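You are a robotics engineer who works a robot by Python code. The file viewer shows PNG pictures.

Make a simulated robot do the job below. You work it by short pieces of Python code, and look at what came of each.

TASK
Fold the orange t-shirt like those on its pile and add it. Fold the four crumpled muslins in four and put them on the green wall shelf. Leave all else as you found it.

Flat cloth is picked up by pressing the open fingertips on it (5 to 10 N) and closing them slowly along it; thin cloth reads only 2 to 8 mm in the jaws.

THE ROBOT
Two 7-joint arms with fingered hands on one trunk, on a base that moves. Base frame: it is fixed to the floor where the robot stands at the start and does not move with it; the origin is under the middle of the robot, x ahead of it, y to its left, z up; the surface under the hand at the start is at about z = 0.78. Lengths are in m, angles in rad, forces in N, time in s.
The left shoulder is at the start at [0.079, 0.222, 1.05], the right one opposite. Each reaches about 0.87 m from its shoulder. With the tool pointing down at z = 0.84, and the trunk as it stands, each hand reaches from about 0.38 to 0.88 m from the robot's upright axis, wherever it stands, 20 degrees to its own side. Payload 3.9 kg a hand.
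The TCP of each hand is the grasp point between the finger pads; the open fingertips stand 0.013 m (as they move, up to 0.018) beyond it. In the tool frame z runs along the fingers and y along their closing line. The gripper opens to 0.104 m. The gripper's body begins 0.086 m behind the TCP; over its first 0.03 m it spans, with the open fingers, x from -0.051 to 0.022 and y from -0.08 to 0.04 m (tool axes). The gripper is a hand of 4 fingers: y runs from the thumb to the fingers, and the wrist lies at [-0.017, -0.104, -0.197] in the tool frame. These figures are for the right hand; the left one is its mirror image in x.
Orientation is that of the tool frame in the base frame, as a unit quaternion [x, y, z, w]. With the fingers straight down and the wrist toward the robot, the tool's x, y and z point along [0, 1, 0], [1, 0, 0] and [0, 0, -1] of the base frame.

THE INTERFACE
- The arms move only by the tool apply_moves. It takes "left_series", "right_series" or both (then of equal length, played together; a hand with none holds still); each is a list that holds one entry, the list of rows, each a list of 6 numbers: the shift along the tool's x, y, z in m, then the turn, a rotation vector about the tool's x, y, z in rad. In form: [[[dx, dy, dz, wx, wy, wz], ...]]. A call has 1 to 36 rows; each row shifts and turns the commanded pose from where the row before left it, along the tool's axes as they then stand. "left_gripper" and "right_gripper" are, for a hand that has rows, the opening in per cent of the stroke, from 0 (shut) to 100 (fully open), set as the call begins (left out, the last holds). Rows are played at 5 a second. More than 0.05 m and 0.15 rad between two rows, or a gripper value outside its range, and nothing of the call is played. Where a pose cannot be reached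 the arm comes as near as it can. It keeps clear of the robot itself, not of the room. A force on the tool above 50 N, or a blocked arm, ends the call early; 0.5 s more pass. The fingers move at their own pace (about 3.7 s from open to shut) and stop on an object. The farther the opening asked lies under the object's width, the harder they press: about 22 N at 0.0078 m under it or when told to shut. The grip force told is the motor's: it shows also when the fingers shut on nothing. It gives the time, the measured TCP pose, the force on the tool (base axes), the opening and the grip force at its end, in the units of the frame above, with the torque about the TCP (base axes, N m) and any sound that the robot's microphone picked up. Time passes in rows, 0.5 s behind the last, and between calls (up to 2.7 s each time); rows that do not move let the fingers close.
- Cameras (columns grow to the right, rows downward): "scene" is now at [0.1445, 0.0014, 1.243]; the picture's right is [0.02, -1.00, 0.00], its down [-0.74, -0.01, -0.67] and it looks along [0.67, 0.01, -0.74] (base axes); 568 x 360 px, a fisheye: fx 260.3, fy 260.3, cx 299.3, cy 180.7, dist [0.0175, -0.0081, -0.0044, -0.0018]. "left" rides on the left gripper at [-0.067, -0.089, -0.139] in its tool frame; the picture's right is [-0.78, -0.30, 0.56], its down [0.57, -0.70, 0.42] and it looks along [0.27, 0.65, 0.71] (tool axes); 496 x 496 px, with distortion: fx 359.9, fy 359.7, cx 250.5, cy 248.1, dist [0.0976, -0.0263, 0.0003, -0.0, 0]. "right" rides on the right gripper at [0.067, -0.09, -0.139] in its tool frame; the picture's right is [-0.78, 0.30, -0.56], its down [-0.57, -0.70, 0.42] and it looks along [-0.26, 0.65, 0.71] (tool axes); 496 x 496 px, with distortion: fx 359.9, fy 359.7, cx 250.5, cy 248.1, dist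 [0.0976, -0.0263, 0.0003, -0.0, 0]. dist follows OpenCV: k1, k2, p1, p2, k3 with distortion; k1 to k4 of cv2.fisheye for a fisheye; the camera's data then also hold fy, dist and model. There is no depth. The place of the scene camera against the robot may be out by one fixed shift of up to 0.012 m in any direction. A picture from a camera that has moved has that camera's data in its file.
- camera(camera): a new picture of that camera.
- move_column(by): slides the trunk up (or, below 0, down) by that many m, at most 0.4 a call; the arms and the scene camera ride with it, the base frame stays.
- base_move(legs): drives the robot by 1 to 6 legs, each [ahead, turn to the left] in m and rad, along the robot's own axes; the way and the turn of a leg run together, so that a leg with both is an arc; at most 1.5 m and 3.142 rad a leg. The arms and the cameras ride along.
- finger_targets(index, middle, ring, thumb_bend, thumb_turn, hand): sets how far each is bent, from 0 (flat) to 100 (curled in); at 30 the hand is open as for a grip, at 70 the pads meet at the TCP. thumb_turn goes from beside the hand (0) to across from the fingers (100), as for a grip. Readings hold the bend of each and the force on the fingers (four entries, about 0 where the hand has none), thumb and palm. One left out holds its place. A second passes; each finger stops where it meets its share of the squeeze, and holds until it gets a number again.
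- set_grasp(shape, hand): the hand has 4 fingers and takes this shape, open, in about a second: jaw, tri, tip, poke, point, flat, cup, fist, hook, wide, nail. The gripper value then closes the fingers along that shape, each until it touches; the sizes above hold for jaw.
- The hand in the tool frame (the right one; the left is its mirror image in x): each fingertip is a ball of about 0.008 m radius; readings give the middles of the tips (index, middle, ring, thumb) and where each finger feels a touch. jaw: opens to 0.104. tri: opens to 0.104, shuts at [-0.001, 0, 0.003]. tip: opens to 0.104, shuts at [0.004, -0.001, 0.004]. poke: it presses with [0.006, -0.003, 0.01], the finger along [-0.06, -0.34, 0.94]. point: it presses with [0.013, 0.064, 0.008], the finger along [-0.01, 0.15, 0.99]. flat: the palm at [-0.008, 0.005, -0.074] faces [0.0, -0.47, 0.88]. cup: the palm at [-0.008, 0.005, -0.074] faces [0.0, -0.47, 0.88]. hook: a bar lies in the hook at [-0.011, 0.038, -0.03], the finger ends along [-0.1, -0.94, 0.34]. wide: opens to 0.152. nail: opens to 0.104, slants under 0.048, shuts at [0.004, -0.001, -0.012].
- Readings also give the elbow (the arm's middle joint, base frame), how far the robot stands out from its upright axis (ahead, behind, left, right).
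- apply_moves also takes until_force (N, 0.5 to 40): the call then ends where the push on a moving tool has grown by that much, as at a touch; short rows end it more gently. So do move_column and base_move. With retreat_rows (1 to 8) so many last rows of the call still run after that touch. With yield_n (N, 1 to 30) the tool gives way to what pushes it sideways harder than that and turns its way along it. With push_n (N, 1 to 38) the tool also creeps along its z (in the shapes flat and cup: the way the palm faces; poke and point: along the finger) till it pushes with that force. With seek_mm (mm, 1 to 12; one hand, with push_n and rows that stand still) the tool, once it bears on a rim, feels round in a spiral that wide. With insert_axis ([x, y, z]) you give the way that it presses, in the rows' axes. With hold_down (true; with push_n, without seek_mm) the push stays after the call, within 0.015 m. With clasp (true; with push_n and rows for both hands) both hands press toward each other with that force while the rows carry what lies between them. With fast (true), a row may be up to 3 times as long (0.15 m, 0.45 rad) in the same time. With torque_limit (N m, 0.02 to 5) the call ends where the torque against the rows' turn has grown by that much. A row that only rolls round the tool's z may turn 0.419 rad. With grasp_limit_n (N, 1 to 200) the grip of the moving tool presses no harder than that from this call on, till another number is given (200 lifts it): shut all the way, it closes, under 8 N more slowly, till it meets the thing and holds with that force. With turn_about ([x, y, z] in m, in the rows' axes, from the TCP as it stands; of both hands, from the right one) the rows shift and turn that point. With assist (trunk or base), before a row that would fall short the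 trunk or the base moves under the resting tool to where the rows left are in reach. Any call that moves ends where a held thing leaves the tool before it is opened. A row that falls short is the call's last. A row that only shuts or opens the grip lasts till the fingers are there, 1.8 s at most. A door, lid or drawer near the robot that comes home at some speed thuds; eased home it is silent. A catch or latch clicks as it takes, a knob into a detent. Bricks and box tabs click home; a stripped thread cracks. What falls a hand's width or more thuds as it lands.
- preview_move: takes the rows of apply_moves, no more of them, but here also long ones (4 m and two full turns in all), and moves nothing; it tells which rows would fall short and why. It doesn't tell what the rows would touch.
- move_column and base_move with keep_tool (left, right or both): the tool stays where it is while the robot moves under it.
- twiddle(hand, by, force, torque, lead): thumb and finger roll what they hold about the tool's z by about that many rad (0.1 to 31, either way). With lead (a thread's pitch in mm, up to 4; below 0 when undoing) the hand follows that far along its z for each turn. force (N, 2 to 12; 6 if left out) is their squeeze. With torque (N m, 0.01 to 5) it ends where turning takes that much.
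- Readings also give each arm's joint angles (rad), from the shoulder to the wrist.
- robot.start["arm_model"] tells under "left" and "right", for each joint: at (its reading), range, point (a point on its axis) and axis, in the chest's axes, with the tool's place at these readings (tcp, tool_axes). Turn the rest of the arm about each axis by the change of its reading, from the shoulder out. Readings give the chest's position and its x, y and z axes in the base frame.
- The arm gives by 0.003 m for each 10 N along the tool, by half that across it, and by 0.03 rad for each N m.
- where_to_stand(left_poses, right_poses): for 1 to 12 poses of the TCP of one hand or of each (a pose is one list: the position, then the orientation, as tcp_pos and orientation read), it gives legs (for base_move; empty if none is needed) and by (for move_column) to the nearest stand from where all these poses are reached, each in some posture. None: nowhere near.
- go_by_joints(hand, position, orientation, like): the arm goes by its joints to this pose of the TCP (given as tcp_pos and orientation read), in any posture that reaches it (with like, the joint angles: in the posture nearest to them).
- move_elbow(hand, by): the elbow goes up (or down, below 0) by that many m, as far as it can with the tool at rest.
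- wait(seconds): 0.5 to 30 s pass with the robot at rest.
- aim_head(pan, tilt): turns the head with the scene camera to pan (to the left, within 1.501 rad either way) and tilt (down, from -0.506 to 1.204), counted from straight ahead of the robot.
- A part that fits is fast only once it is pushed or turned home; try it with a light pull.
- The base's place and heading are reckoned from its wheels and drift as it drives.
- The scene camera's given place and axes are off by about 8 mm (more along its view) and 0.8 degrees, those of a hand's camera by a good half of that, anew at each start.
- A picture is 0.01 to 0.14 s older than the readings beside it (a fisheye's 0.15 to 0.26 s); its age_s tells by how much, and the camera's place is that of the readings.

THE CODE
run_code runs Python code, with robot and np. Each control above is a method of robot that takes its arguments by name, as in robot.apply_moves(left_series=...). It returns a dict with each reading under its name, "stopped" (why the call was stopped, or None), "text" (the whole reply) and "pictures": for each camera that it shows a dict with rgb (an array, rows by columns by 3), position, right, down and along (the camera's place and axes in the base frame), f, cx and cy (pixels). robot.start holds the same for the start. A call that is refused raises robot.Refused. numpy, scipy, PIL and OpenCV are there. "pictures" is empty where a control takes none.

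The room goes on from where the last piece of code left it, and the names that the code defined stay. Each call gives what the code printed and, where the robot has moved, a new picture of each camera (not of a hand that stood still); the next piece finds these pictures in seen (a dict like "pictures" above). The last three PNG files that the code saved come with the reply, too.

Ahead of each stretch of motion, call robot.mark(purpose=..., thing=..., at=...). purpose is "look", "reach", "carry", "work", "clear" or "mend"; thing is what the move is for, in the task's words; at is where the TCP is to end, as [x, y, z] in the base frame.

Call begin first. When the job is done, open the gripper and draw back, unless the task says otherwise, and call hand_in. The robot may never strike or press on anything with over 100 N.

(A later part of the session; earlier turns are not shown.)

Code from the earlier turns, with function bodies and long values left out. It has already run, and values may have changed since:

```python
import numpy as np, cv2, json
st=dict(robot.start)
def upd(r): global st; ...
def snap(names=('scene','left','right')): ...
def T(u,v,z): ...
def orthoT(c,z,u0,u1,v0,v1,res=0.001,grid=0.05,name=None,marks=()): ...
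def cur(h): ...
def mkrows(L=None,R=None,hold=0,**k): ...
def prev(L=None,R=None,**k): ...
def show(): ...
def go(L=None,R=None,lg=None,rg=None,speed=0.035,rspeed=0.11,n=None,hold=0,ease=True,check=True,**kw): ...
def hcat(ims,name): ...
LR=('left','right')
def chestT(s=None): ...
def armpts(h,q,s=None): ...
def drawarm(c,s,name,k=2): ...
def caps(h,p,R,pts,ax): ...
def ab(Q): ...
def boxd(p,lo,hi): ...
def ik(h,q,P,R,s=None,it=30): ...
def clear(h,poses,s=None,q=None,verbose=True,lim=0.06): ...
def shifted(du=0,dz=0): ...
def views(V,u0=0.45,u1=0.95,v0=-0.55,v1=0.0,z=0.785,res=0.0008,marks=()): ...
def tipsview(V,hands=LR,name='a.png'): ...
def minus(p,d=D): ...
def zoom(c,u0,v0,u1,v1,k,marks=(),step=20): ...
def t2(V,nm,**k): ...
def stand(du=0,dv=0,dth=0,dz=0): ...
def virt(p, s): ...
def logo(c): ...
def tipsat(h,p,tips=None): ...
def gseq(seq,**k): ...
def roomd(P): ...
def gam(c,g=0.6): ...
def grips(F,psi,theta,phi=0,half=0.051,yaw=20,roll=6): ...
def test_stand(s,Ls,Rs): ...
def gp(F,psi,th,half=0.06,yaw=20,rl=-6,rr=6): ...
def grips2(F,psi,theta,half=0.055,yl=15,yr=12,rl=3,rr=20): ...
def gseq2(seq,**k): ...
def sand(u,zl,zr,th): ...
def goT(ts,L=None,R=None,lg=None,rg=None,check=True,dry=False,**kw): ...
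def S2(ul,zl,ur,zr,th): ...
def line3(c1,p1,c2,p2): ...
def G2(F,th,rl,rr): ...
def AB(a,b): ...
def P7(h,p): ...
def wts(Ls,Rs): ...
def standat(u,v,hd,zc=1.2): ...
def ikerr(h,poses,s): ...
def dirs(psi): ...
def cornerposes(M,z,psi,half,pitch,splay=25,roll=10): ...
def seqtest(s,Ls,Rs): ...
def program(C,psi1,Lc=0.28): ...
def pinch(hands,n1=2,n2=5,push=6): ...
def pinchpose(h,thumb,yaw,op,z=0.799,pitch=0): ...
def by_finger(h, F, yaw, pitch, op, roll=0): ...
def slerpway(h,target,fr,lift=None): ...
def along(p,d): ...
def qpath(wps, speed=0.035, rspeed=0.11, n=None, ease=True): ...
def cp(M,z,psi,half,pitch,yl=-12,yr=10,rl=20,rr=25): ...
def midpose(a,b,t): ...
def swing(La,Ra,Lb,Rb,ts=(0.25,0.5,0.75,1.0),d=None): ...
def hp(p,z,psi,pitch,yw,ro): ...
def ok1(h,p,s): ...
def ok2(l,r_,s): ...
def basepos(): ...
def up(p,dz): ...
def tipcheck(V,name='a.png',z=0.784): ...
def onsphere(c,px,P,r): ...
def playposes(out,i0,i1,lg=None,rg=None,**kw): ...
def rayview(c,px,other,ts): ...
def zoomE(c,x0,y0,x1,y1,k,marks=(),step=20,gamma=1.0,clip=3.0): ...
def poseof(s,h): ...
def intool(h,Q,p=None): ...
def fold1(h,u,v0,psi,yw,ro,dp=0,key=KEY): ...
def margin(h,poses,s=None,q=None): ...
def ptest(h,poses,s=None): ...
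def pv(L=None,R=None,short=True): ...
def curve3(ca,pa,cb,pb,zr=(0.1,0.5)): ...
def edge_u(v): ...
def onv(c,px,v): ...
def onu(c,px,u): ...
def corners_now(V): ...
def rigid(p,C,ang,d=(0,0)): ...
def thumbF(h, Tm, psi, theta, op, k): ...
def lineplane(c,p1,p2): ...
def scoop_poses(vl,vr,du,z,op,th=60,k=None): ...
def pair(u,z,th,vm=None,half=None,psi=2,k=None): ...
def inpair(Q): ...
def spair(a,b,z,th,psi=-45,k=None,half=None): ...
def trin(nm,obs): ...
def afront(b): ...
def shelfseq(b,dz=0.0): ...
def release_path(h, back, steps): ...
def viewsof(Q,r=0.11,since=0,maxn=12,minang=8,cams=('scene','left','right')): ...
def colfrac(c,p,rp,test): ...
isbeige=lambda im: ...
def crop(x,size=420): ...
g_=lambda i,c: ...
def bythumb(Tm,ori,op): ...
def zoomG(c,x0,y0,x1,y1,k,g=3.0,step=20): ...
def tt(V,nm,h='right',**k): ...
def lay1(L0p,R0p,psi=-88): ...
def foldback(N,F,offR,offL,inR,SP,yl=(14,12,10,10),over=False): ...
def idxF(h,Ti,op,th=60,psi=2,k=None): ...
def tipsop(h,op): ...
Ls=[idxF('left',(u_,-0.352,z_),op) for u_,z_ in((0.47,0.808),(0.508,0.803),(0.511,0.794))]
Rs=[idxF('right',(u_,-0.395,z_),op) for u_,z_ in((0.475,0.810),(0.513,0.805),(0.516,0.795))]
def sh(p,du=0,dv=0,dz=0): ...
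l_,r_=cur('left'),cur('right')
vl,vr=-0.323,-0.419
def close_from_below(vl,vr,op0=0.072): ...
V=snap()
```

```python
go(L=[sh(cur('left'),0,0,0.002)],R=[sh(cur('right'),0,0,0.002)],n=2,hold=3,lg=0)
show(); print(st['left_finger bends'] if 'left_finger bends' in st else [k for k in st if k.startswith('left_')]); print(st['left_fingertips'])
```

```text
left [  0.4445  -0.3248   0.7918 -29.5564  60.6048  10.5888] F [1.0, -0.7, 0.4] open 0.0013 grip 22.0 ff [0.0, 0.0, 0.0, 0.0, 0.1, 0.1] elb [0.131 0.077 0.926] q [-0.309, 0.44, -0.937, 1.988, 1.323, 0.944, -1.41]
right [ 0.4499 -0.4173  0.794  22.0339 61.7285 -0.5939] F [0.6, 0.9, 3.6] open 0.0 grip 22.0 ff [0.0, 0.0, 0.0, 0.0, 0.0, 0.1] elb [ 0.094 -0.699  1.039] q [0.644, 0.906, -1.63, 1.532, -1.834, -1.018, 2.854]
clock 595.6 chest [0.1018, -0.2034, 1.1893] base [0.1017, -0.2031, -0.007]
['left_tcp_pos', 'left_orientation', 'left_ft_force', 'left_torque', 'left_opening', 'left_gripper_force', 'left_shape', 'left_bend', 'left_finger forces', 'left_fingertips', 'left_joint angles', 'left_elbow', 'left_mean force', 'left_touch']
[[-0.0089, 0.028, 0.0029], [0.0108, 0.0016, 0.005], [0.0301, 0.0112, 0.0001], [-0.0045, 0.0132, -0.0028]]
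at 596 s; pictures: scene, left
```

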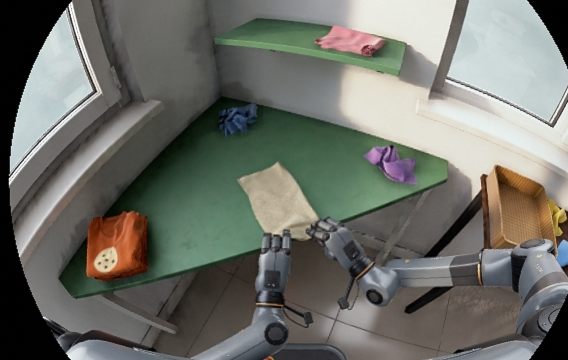

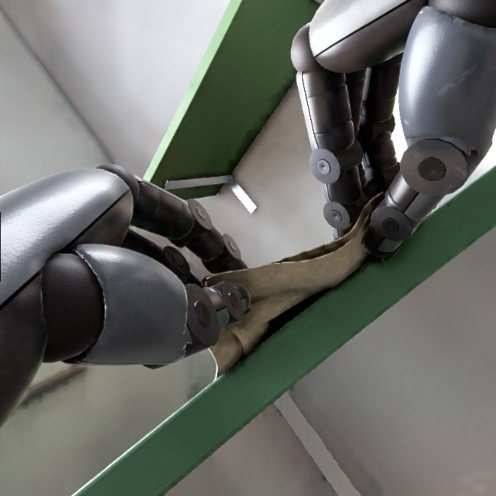

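```python
robot.mark(purpose='mend',thing='beige muslin',at=list(T(*cur('left')[:3])))
lp=scoop_poses(vl,vr,-0.013,0.778,0.034)[0]
go(L=[lp],n=3,hold=3,lg=36)
V=snap(); print(st['left_fingertips']); show()
hcat([zoomE(V['left'],160,140,496,460,2.7,step=20),zoomE(V['right'],0,120,336,440,2.7,step=20)],'b.png')
```

```text
[[-0.0089, 0.0269, 0.0035], [0.0116, 0.0274, 0.0042], [0.0318, 0.027, -0.0004], [-0.0005, -0.0283, 0.0033]]
left [  0.4512  -0.3284   0.8016 -28.197   60.7722   9.5247] F [0.6, 0.2, 0.5] open 0.0395 grip 0.0 ff [0.0, 0.0, 0.0, 0.0, 0.0, 0.1] elb [0.13  0.074 0.925] q [-0.309, 0.428, -0.918, 2.011, 1.347, 0.925, -1.438]
right [ 0.4498 -0.4176  0.7938 22.0339 61.7285 -0.5939] F [0.6, 0.4, 3.4] open 0.0 grip 22.2 ff [0.0, 0.1, 0.1, 0.0, 0.0, 0.0] elb [ 0.094 -0.699  1.039] q [0.644, 0.908, -1.63, 1.532, -1.834, -1.018, 2.854]
clock 596.9 chest [0.1018, -0.2034, 1.1893] base [0.1017, -0.2031, -0.007]
at 597 s; pictures: scene, left, b.png
```

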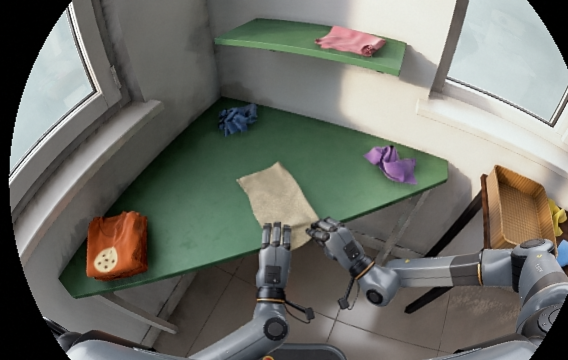

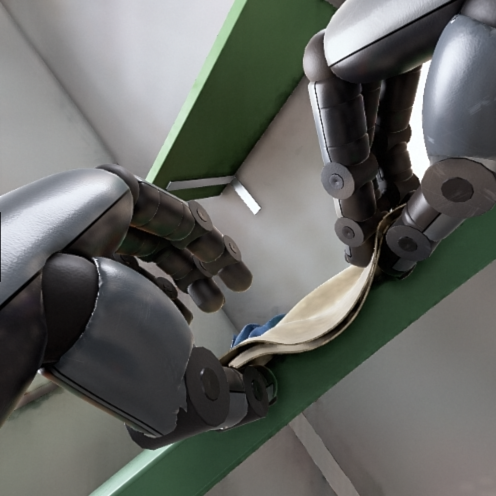

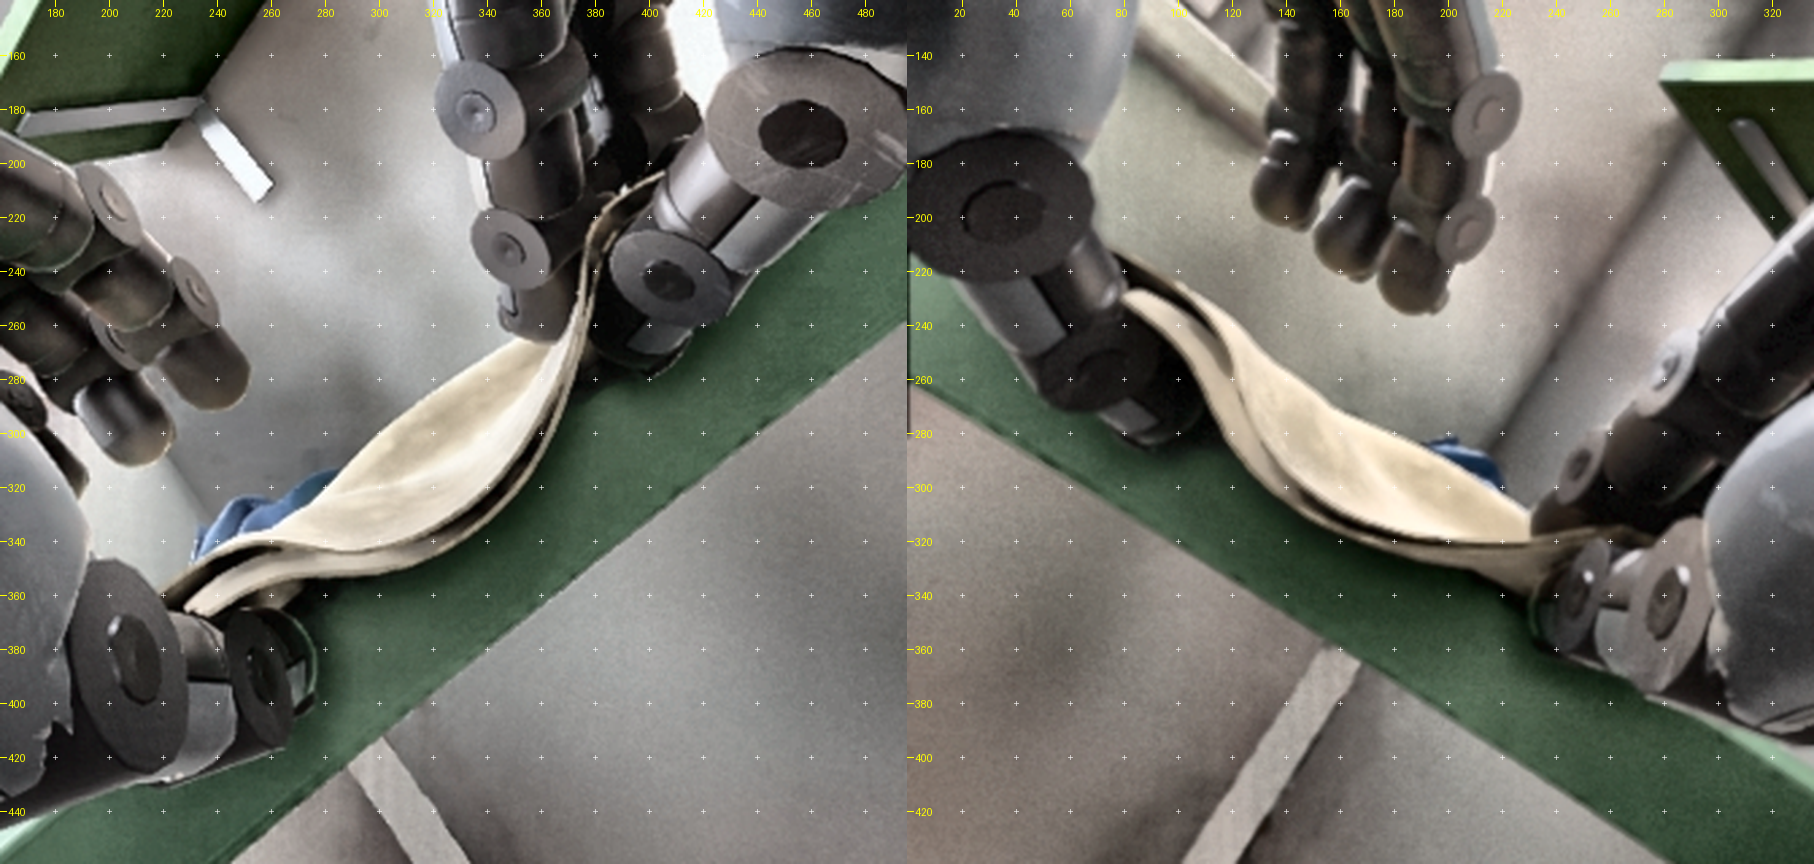

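```python
S=[scoop_poses(vl,vr,du,z,op)[0] for du,z,op in((-0.013,0.781,0.022),(-0.0125,0.784,0.005),(-0.012,0.785,0.0),(-0.012,0.785,0.0))]
goT([0.6,1.2,1.4,1.8],L=S,lg=0)
V=snap(); print(st['left_fingertips']); show()
hcat([zoomE(V['left'],160,140,496,460,2.7,step=20),zoomE(V['right'],0,120,336,440,2.7,step=20)],'b.png')
orthoT(V['scene'],0.787,0.38,0.80,-0.53,-0.23,0.0005,0.02,'a.png',())
```

```text
[[-0.0062, 0.0069, 0.0042], [0.0109, 0.0034, 0.006], [0.0292, 0.0008, 0.0017], [0.0007, -0.0086, 0.0044]]
left [  0.4455  -0.324    0.7943 -28.1739  61.1791   9.5597] F [-0.2, -0.3, 0.7] open 0.0 grip 0.0 ff [0.0, 0.1, 0.0, 0.0, 0.9, 0.0] elb [0.13  0.076 0.926] q [-0.311, 0.435, -0.935, 1.986, 1.312, 0.951, -1.4]
right [ 0.4497 -0.4177  0.7939 22.0339 61.7285 -0.5939] F [0.4, 0.3, 3.5] open 0.0 grip 22.6 ff [0.0, 0.0, 0.0, 0.0, 0.0, 0.0] elb [ 0.094 -0.699  1.039] q [0.644, 0.908, -1.63, 1.532, -1.834, -1.018, 2.854]
clock 599.2 chest [0.1016, -0.2034, 1.1893] base [0.1017, -0.2031, -0.007]
at 599 s; pictures: scene, left, b.png, a.png
```

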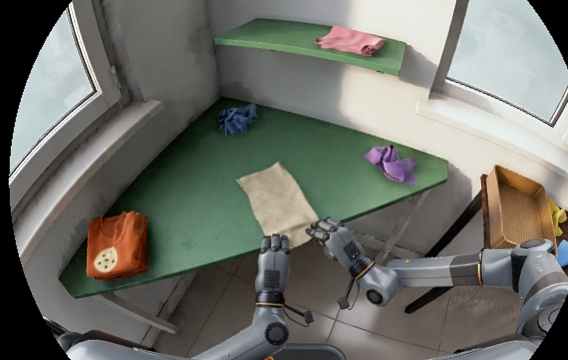

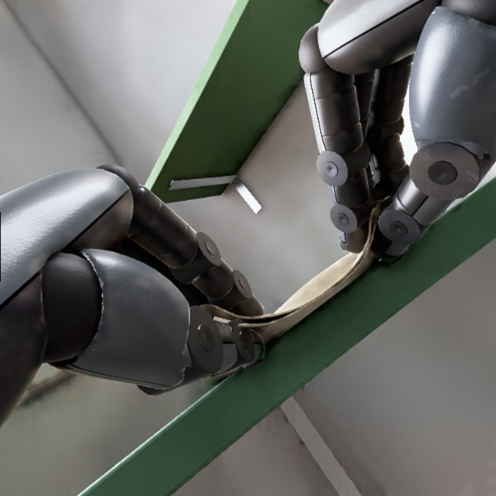

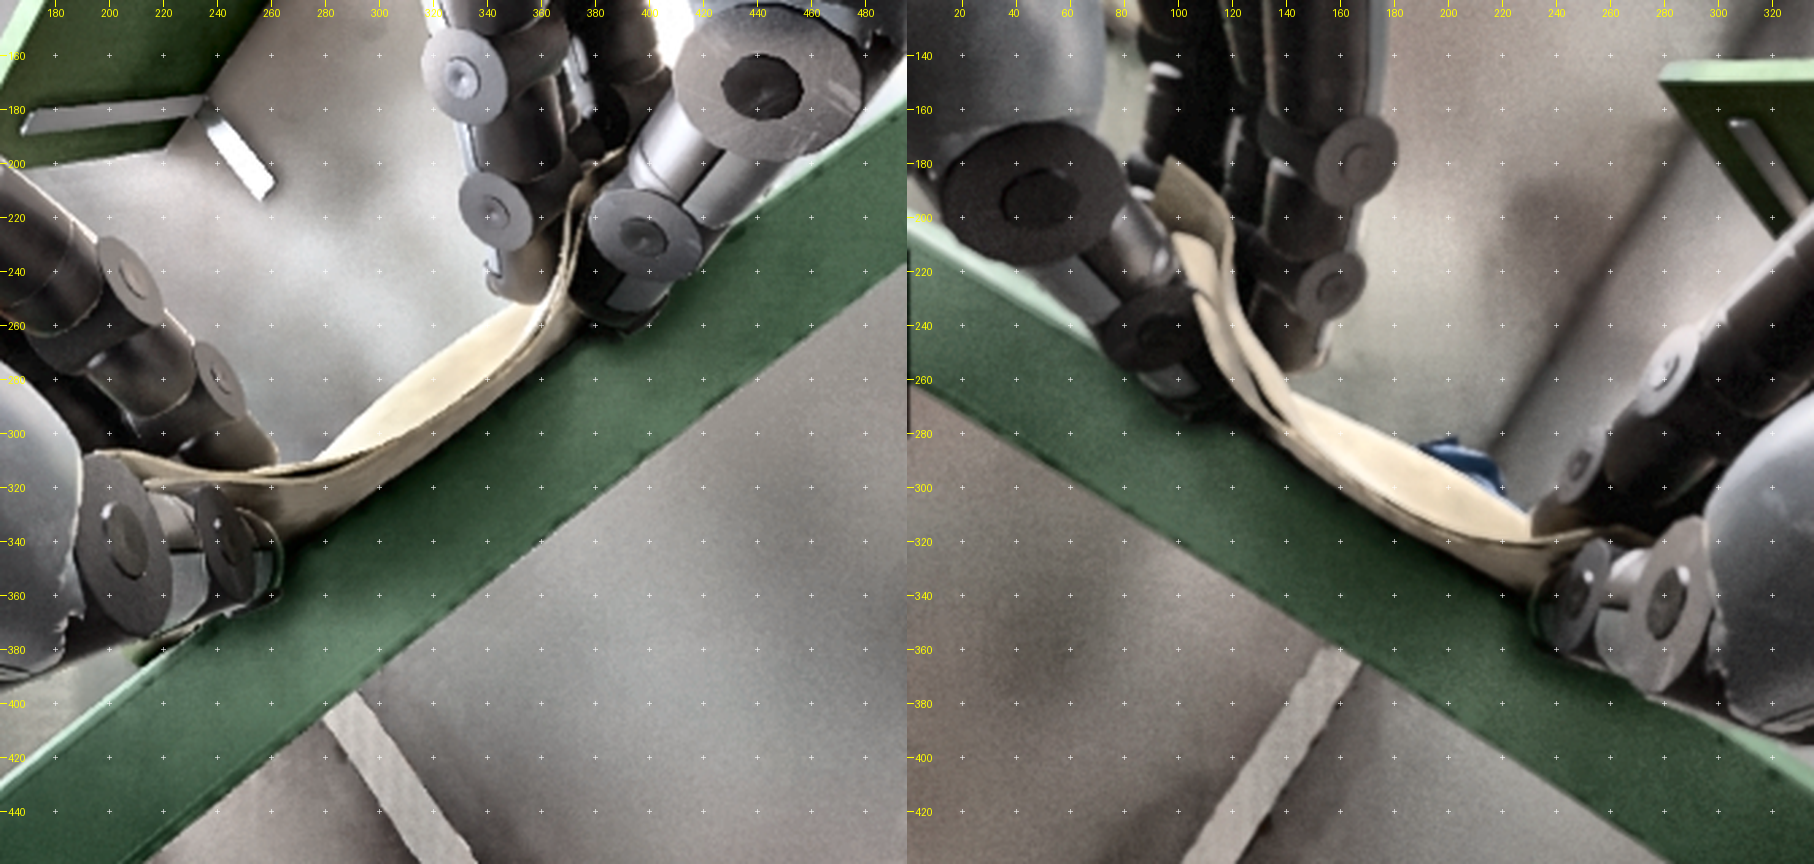

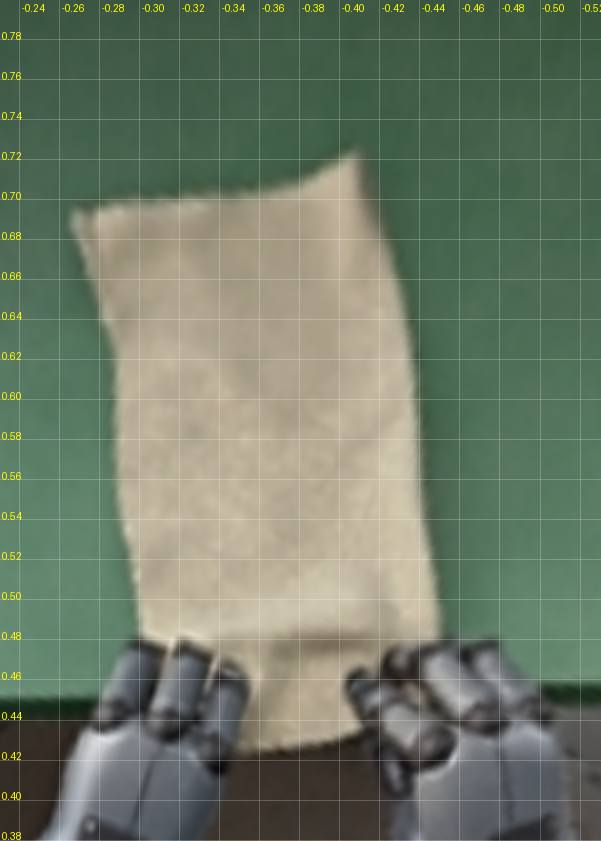

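```python
go(L=[sh(cur('left'),-0.002,0,0.002)],R=[sh(cur('right'),-0.001,0,0.003)],n=1,hold=2)
show(); print(st['left_fingertips'])
```

```text
left [  0.4434  -0.3245   0.7955 -28.4026  61.1909   9.7862] F [0.8, -0.2, 0.9] open 0.0 grip 14.0 ff [0.0, 0.1, 0.0, 0.0, 0.0, 0.2] elb [0.129 0.076 0.926] q [-0.316, 0.435, -0.939, 1.991, 1.309, 0.953, -1.403]
right [ 0.4484 -0.4184  0.7959 22.0516 61.545  -0.5351] F [0.1, 0.0, 0.4] open 0.0 grip 22.1 ff [0.0, 0.1, 0.0, 0.1, 0.0, 0.0] elb [ 0.093 -0.701  1.041] q [0.644, 0.918, -1.63, 1.546, -1.833, -1.014, 2.847]
clock 600.8 chest [0.102, -0.2035, 1.1892] base [0.1017, -0.2031, -0.007]
[[-0.0071, 0.0038, 0.0038], [0.0108, 0.0027, 0.005], [0.0292, 0.0008, 0.0017], [0.0009, -0.0093, 0.0047]]
at 601 s; pictures: scene
```

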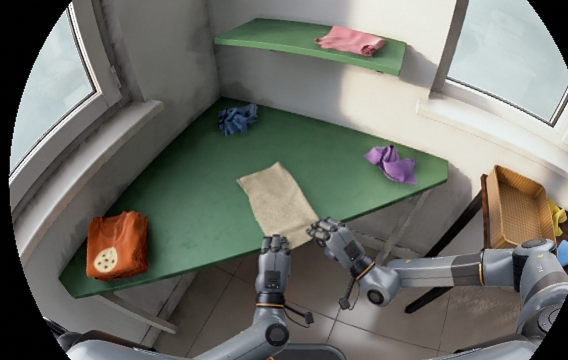

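```python
HALF=0.048; VM=-0.41; DL=0.006
def pr2(u,z,th,vm=None,dz=0.0,du=0.0):
    l,r_=pair(u,z,th,vm=vm); return sh(l,du/2,0,-dz/2),sh(r_,-du/2,0,dz/2)
liftseq=[pr2(0.442,0.83,57,-0.374,DL*0.3),pr2(0.44,0.91,48,-0.385,DL),pr2(0.432,1.0,38,-0.40,DL),pr2(0.425,1.075,28,VM,DL)]
layseq=[pr2(u,z,th,VM,DL) for u,z,th in[(0.414,1.05,26),(0.418,1.022,25),(0.47,1.02,25),(0.525,0.99,25),(0.59,0.935,25),(0.645,0.876,25)]]
S=liftseq+layseq
o=prev(L=[s[0] for s in S],R=[s[1] for s in S],speed=0.03); clear('left',o['left']); clear('right',o['right'])
```

```text
23 rows: ['left hand would fall short: row 7, 8, 9, 10, 11 (row 7: joint 4, 5, 6 at its end (1 is at the shoulder); short by 0.014 m and 0.035 rad; another posture of the arm reaches the last pose; with assist the robot looks for a place from which the rows are in reach)']
left ikerr 0.052 {}
right ikerr 0.000 {'table': (0.057, 'thumb', 0)}
at 601 s; pictures: scene
```

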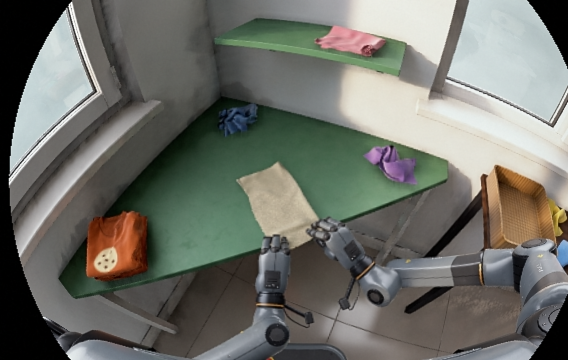

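```python
def seq2(VM,pt,k=None,ztop=1.07):
    def p(u,z,th,vm,dz):
        l,r_=pair(u,z,th,vm=vm,k=k if z>0.9 or u>0.5 else None); return sh(l,0,0,-dz/2),sh(r_,0,0,dz/2)
    v1=(cur('left')[1]+cur('right')[1])/2
    lift=[p(0.444,0.83,57,v1,DL*0.3),p(0.445,0.91,48,v1+(VM-v1)*0.35,DL),p(0.44,1.0,(pt+45)/2,v1+(VM-v1)*0.8,DL),p(0.428,ztop,pt,VM,DL)]
    lay=[p(u,z,th,VM,DL) for u,z,th in[(0.417,1.048,pt),(0.42,1.022,pt),(0.47,1.02,pt),(0.525,0.99,(pt+25)/2),(0.59,0.935,25),(0.645,0.876,25)]]
    return lift,lay
for VM_ in(-0.41,-0.45):
  for pt in(10,25,40):
    for k in(None,dict(half=0.047,yl=25,yr=10,rl=8,rr=17),dict(half=0.047,yl=5,yr=15,rl=17,rr=22)):
        a_,b_=seq2(VM_,pt,k); S=a_+b_
        a,out=mkrows([s[0] for s in S],[s[1] for s in S],speed=0.03)
        t=[l[:150] for l in robot.preview_move(**a)['text'].split('\n') if 'fingertips' not in l]; print(VM_,pt,k and list(k.values()),t)
```

```text
-0.41 10 None ['left hand would fall short: row 7, 8, 9, 10, 11 (row 7: joint 4, 5 at its end (1 is at the shoulder); short by 0.02 m and 0.087 rad; another posture o', 'right hand would fall short: row 11 (row 11: joint 3, 4 at its end (1 is at the shoulder); short by 0.005 m and 0.017 rad; another posture of the arm ']
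-0.41 10 [0.047, 25, 10, 8, 17] ['left hand would fall short: row 7, 8, 9, 10, 11 (row 7: joint 4, 5 at its end (1 is at the shoulder); short by 0.018 m and 0.087 rad; another posture ', 'right hand would fall short: row 11 (row 11: joint 3, 4 at its end (1 is at the shoulder); short by 0.005 m and 0.017 rad; another posture of the arm ']
-0.41 10 [0.047, 5, 15, 17, 22] ['left hand would fall short: row 7, 8, 9, 10, 11 (row 7: joint 4, 5 at its end (1 is at the shoulder); short by 0.008 m and 0.035 rad; another posture ', 'right hand would fall short: row 8 (row 8: joint 7 at its end (1 is at the shoulder); short by 0.026 m and 0.122 rad; another posture of the arm reach']
-0.41 25 None ['left hand would fall short: row 7, 8, 9, 10, 11 (row 7: joint 4, 5 at its end (1 is at the shoulder); short by 0.011 m and 0.035 rad; another posture ']
-0.41 25 [0.047, 25, 10, 8, 17] ['left hand would fall short: row 7, 8, 9, 10, 11 (row 7: joint 4, 5 at its end (1 is at the shoulder); short by 0.009 m and 0.017 rad; another posture ']
-0.41 25 [0.047, 5, 15, 17, 22] ['left hand would fall short: row 8, 9, 10, 11 (row 8: joint 4, 5, 6 at its end (1 is at the shoulder); short by 0.025 m and 0.07 rad; another posture o', 'right hand would fall short: row 8 (row 8: joint 7 at its end (1 is at the shoulder); short by 0.019 m and 0.052 rad; another posture of the arm reach']
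-0.41 40 None ['left hand would fall short: row 8, 9, 10, 11 (row 8: joint 4, 5, 6 at its end (1 is at the shoulder); short by 0.03 m and 0.035 rad; another posture o']
-0.41 40 [0.047, 25, 10, 8, 17] ['left hand would fall short: row 8, 9, 10, 19, 20, 21 (row 8: joint 4, 5 at its end (1 is at the shoulder); short by 0.028 m and 0.035 rad; another pos']
-0.41 40 [0.047, 5, 15, 17, 22] ['left hand would fall short: row 8, 9, 10, 11 (row 8: joint 4, 6 at its end (1 is at the shoulder); short by 0.023 m and 0.017 rad; another posture of ', 'right hand would fall short: row 9 (row 9: joint 7 at its end (1 is at the shoulder); short by 0.022 m and 0.035 rad; another posture of the arm reach']
-0.45 10 None ['left hand would fall short: row 9, 22, 23 (row 9: joint 4, 5 at its end (1 is at the shoulder); short by 0.019 m and 0.07 rad; another posture of the ']
-0.45 10 [0.047, 25, 10, 8, 17] ['left hand would fall short: row 24 (row 24: joint 5, 7 at its end (1 is at the shoulder); short by 0.011 m and 0.017 rad; another posture of the arm r']
-0.45 10 [0.047, 5, 15, 17, 22] ['right hand would fall short: row 6, 7, 8, 9 (row 6: joint 7 at its end (1 is at the shoulder); short by 0.015 m and 0.035 rad; another posture of the ']
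-0.45 25 None ['left hand would fall short: row 9, 10 (row 9: joint 4, 5 at its end (1 is at the shoulder); short by 0.022 m and 0.052 rad; another posture of the arm']
-0.45 25 [0.047, 25, 10, 8, 17] ['left hand would fall short: row 23 (row 23: joint 5, 7 at its end (1 is at the shoulder); short by 0.011 m and 0.017 rad; another posture of the arm r']
-0.45 25 [0.047, 5, 15, 17, 22] ['right hand would fall short: row 6, 7, 8, 9, 10, 14, 16, 17, 18, 19, 20, 21, 22, 23 (row 6: joint 7 at its end (1 is at the shoulder); short by 0.011 ']
-0.45 40 None ['left hand would fall short: row 10, 20, 21, 22 (row 10: joint 4, 5 at its end (1 is at the shoulder); short by 0.03 m and 0.017 rad; another posture o']
-0.45 40 [0.047, 25, 10, 8, 17] ['left hand would fall short: row 23 (row 23: joint 5, 7 at its end (1 is at the shoulder); short by 0.011 m and 0.017 rad; another posture of the arm r']
-0.45 40 [0.047, 5, 15, 17, 22] ['right hand would fall short: row 6, 7, 8, 9, 10, 14, 15, 16, 17, 18, 19, 20, 21, 22, 23 (row 6: joint 7 at its end (1 is at the shoulder); short by 0.']
at 601 s; pictures: scene
```

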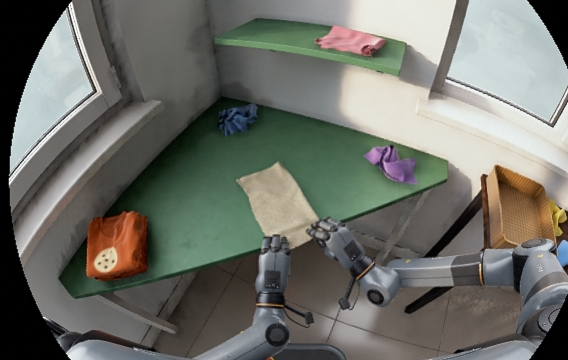

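```python
def backseq(VM,ut,du=0.0):
    S=[(0.585,0.886,28),(0.532,0.868,35),(0.49+ut-0.454,0.833,44),(ut+0.011,0.811,50),(ut,0.804,53)]
    return [pr2(u,z,th,VM,dz=DL*w,du=du*(1-w)) for (u,z,th),w in zip(S,(0.8,0.5,0.3,0.1,0))]
def vtest(S,s,n=36):
    # thin the path to at most n poses, as seen from stand s
    w={'left':[virt(up(cur('left'),s['chest position'][2]-st['chest position'][2]),s)]+[virt(x[0],s) for x in S],'right':[virt(up(cur('right'),s['chest position'][2]-st['chest position'][2]),s)]+[virt(x[1],s) for x in S]}
    return pv(w['left'][1:],w['right'][1:])
for dz in(0.08,0.11,0.14):
  s=stand(dz=dz)
  for VM_ in(-0.40,-0.43):
    VM=VM_; a_,b_=seq2(VM_,25)
    sc=[scoop_poses(VM_+0.046,VM_-0.046,du,z,op,th) for du,z,op,th in((-0.056,0.782,0.043,58),(-0.055,0.742,0.068,60),(-0.004,0.738,0.068,60),(-0.012,0.783,0,60))]
    print(dz,VM_,vtest(a_[2:]+b_+backseq(VM_,0.454,0.006)+sc,s))
```

```text
0.08 -0.4 ['left hand would fall short: row 2, 3, 4, 6, 7, 8, 9 (row 2: joint 4, 5 at its end (1 is at the shoulder); short by 0.06 m and 0.14 rad; another posture of the arm reaches']
0.08 -0.43 ['left hand would fall short: row 2, 3, 7, 8 (row 2: joint 4, 5 at its end (1 is at the shoulder); short by 0.023 m and 0.052 rad; another posture of the arm reaches the la']
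0.11 -0.4 ["left hand would fall short: row 2, 3, 4, 7, 8 (row 2: the arm would meet the robot's body; short by 0.046 m and 0.105 rad; another posture of the arm reaches the last pos"]
0.11 -0.43 ['every row is in reach']
0.14 -0.4 ["left hand would fall short: row 2, 3 (row 2: the arm would meet the robot's body; short by 0.018 m and 0.052 rad; another posture of the arm reaches the last pose; with a"]
0.14 -0.43 ['every row is in reach']
at 601 s; pictures: scene
```

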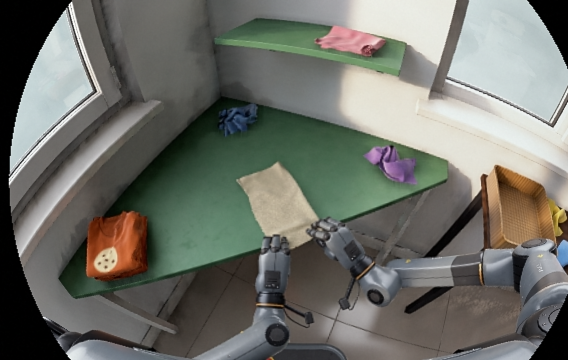

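```python
VM=-0.435
robot.mark(purpose='work',thing='beige muslin',at=list(T(0.645,VM,0.876)))
upd(robot.move_column(by=0.125)); show()
a_,b_=seq2(VM,25); S=a_[2:]+b_
o=prev(L=[s[0] for s in S],R=[s[1] for s in S],speed=0.024); clear('left',o['left']); clear('right',o['right'])
V=snap()
hcat([zoomE(V[h],0,100,496,496,1.7,step=40) for h in LR],'b.png')
```

```text
left [  0.4446  -0.3245   0.92   -28.3005  61.1299   9.6261] F [0.8, -0.1, 0.4] open 0.0 grip 22.0 ff [0.0, 0.0, 0.0, 0.0, 0.0, 0.0] elb [0.132 0.078 1.051] q [-0.307, 0.442, -0.942, 1.993, 1.319, 0.958, -1.405]
right [ 0.4486 -0.418   0.92   22.0516 61.545  -0.5351] F [0.5, -0.5, 0.1] open 0.0 grip 22.3 ff [0.0, 0.0, 0.0, 0.0, 0.0, 0.0] elb [ 0.094 -0.7    1.166] q [0.648, 0.916, -1.634, 1.545, -1.829, -1.014, 2.847]
clock 603.0 chest [0.1025, -0.2036, 1.3138] base [0.1017, -0.2031, -0.007]
23 rows: ['every row is in reach']
left ikerr 0.000 {}
right ikerr 0.000 {}
at 603 s; pictures: scene, right, left, b.png
```

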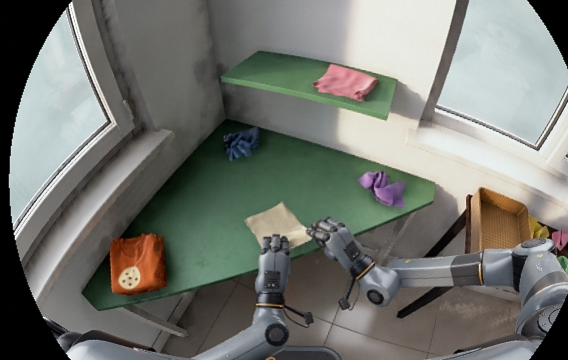

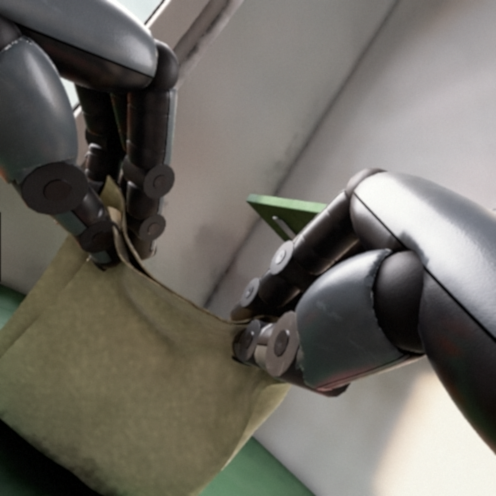

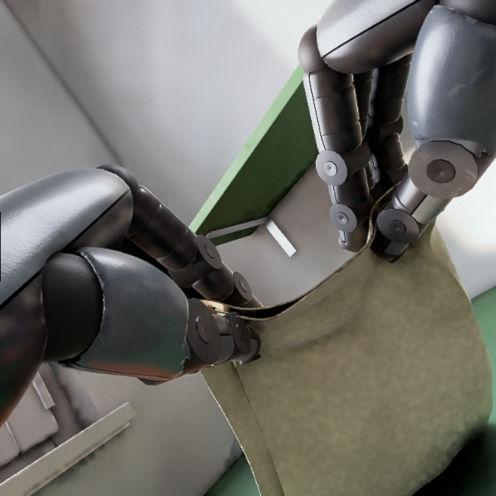

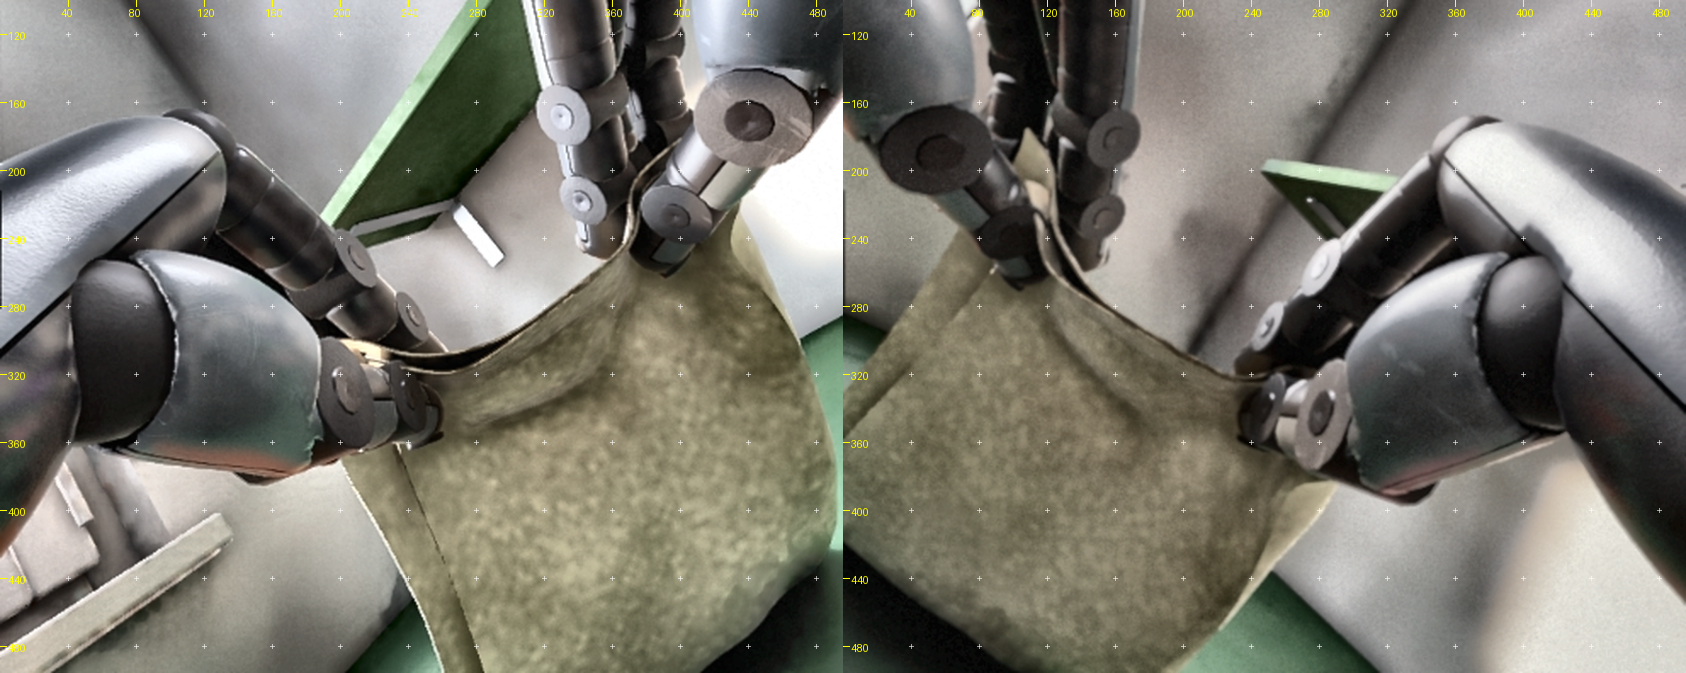

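```python
S=a_[2:]+b_[:1]
go(L=[s[0] for s in a_[2:]],R=[s[1] for s in a_[2:]],speed=0.026)
V=snap(); show()
hcat([zoomE(V[h],0,100,496,496,1.7,step=40) for h in LR],'b.png')
zoomE(V['scene'],240,150,420,330,4.5,step=20).save('a.png')
```

```text
left [  0.4252  -0.3875   1.0679 -14.571   28.6276  -9.2525] F [1.0, -0.8, 0.3] open 0.0 grip 22.2 ff [0.0, 0.0, 0.1, 0.1, 0.0, 0.0] elb [0.165 0.003 1.027] q [-0.138, 0.211, -0.712, 2.485, 2.553, 1.281, -2.417]
right [ 0.4297 -0.4823  1.0743 12.875  27.6432 12.1399] F [-0.4, 0.6, -0.2] open 0.0 grip 22.0 ff [0.0, 0.0, 0.1, 0.0, 0.0, 0.1] elb [ 0.016 -0.753  1.349] q [1.026, 1.593, -1.581, 2.215, -1.096, -0.194, 2.674]
clock 605.3 chest [0.1021, -0.2038, 1.3138] base [0.1017, -0.2031, -0.007]
at 606 s; pictures: scene, right, left, b.png, a.png
```

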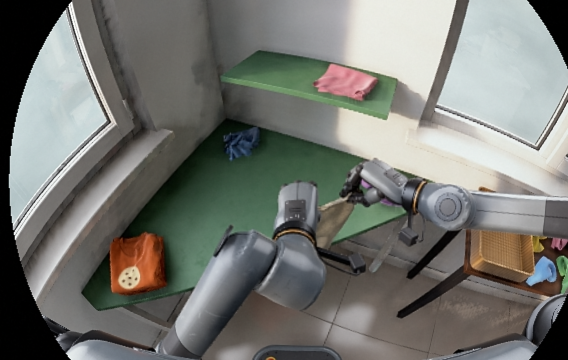

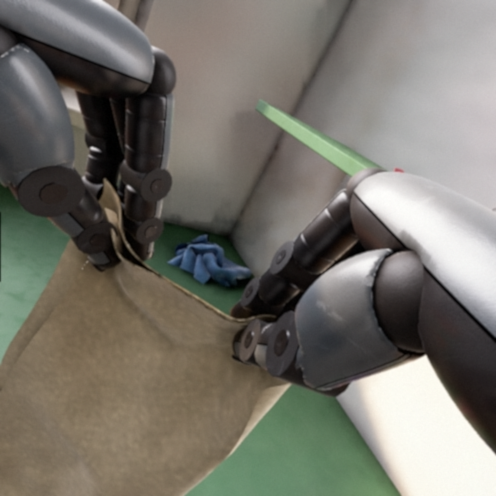

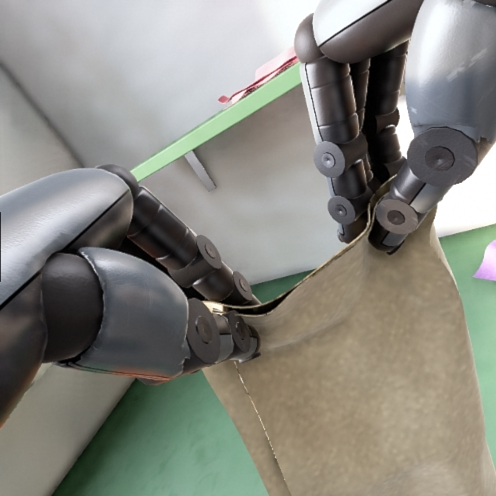

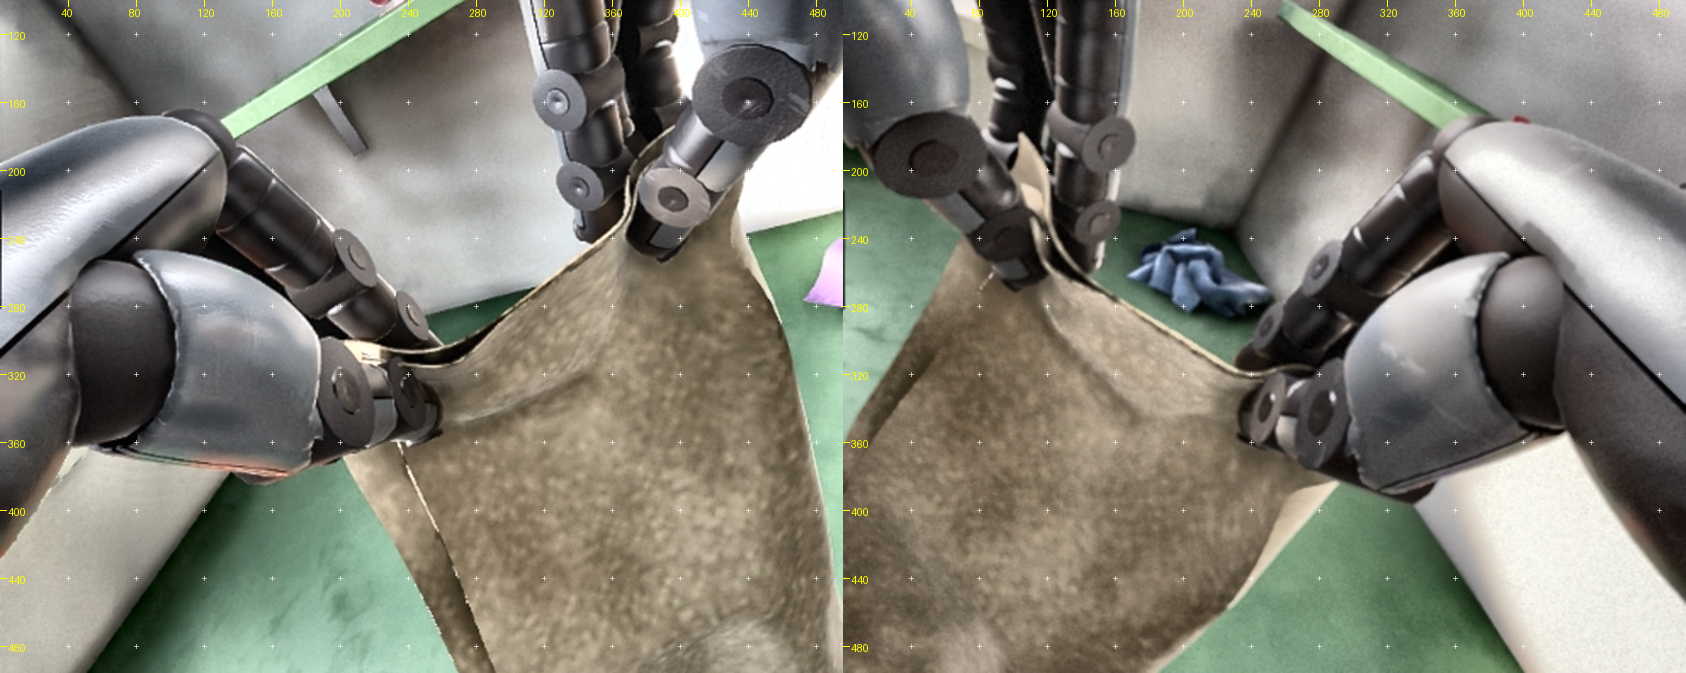

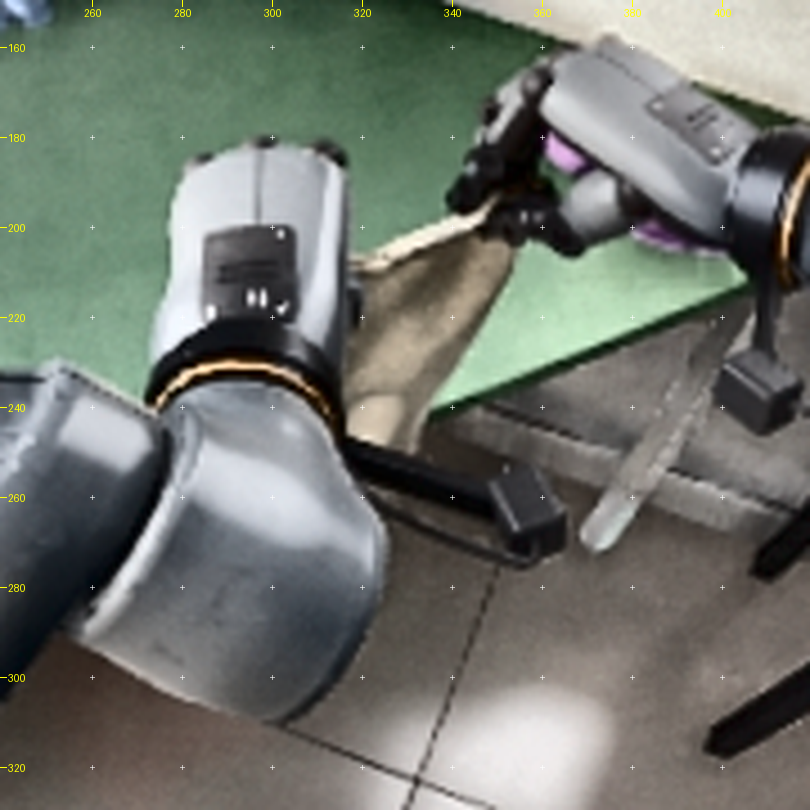

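```python
o=prev(L=[s[0] for s in b_],R=[s[1] for s in b_],speed=0.02)
go(L=[s[0] for s in b_],R=[s[1] for s in b_],speed=0.02)
V=snap(); show()
orthoT(V['scene'],0.785,0.36,0.76,-0.58,-0.29,0.0005,0.02,'a.png',())
hcat([zoomE(V[h],0,100,496,496,1.7,step=40) for h in LR],'b.png')
```

```text
19 rows: ['every row is in reach']
left [  0.6428  -0.3879   0.8724 -14.0107  28.5036 -10.1519] F [1.6, -1.9, 0.1] open 0.0 grip 22.2 ff [0.1, 0.1, 0.0, 0.0, 0.0, 0.1] elb [ 0.273 -0.016  1.043] q [0.199, 0.271, -0.428, 1.553, 2.758, 0.621, -2.176]
right [ 0.6461 -0.4836  0.8783 12.9945 27.3644 12.2123] F [-1.3, 1.7, 0.4] open 0.0 grip 22.3 ff [0.1, 0.0, 0.0, 0.1, 0.1, 0.0] elb [ 0.156 -0.594  1.095] q [0.562, 0.389, -0.761, 0.906, -0.998, 0.314, 1.801]
clock 611.5 chest [0.1022, -0.2036, 1.3141] base [0.1017, -0.2031, -0.007]
at 612 s; pictures: scene, right, left, a.png, b.png
```

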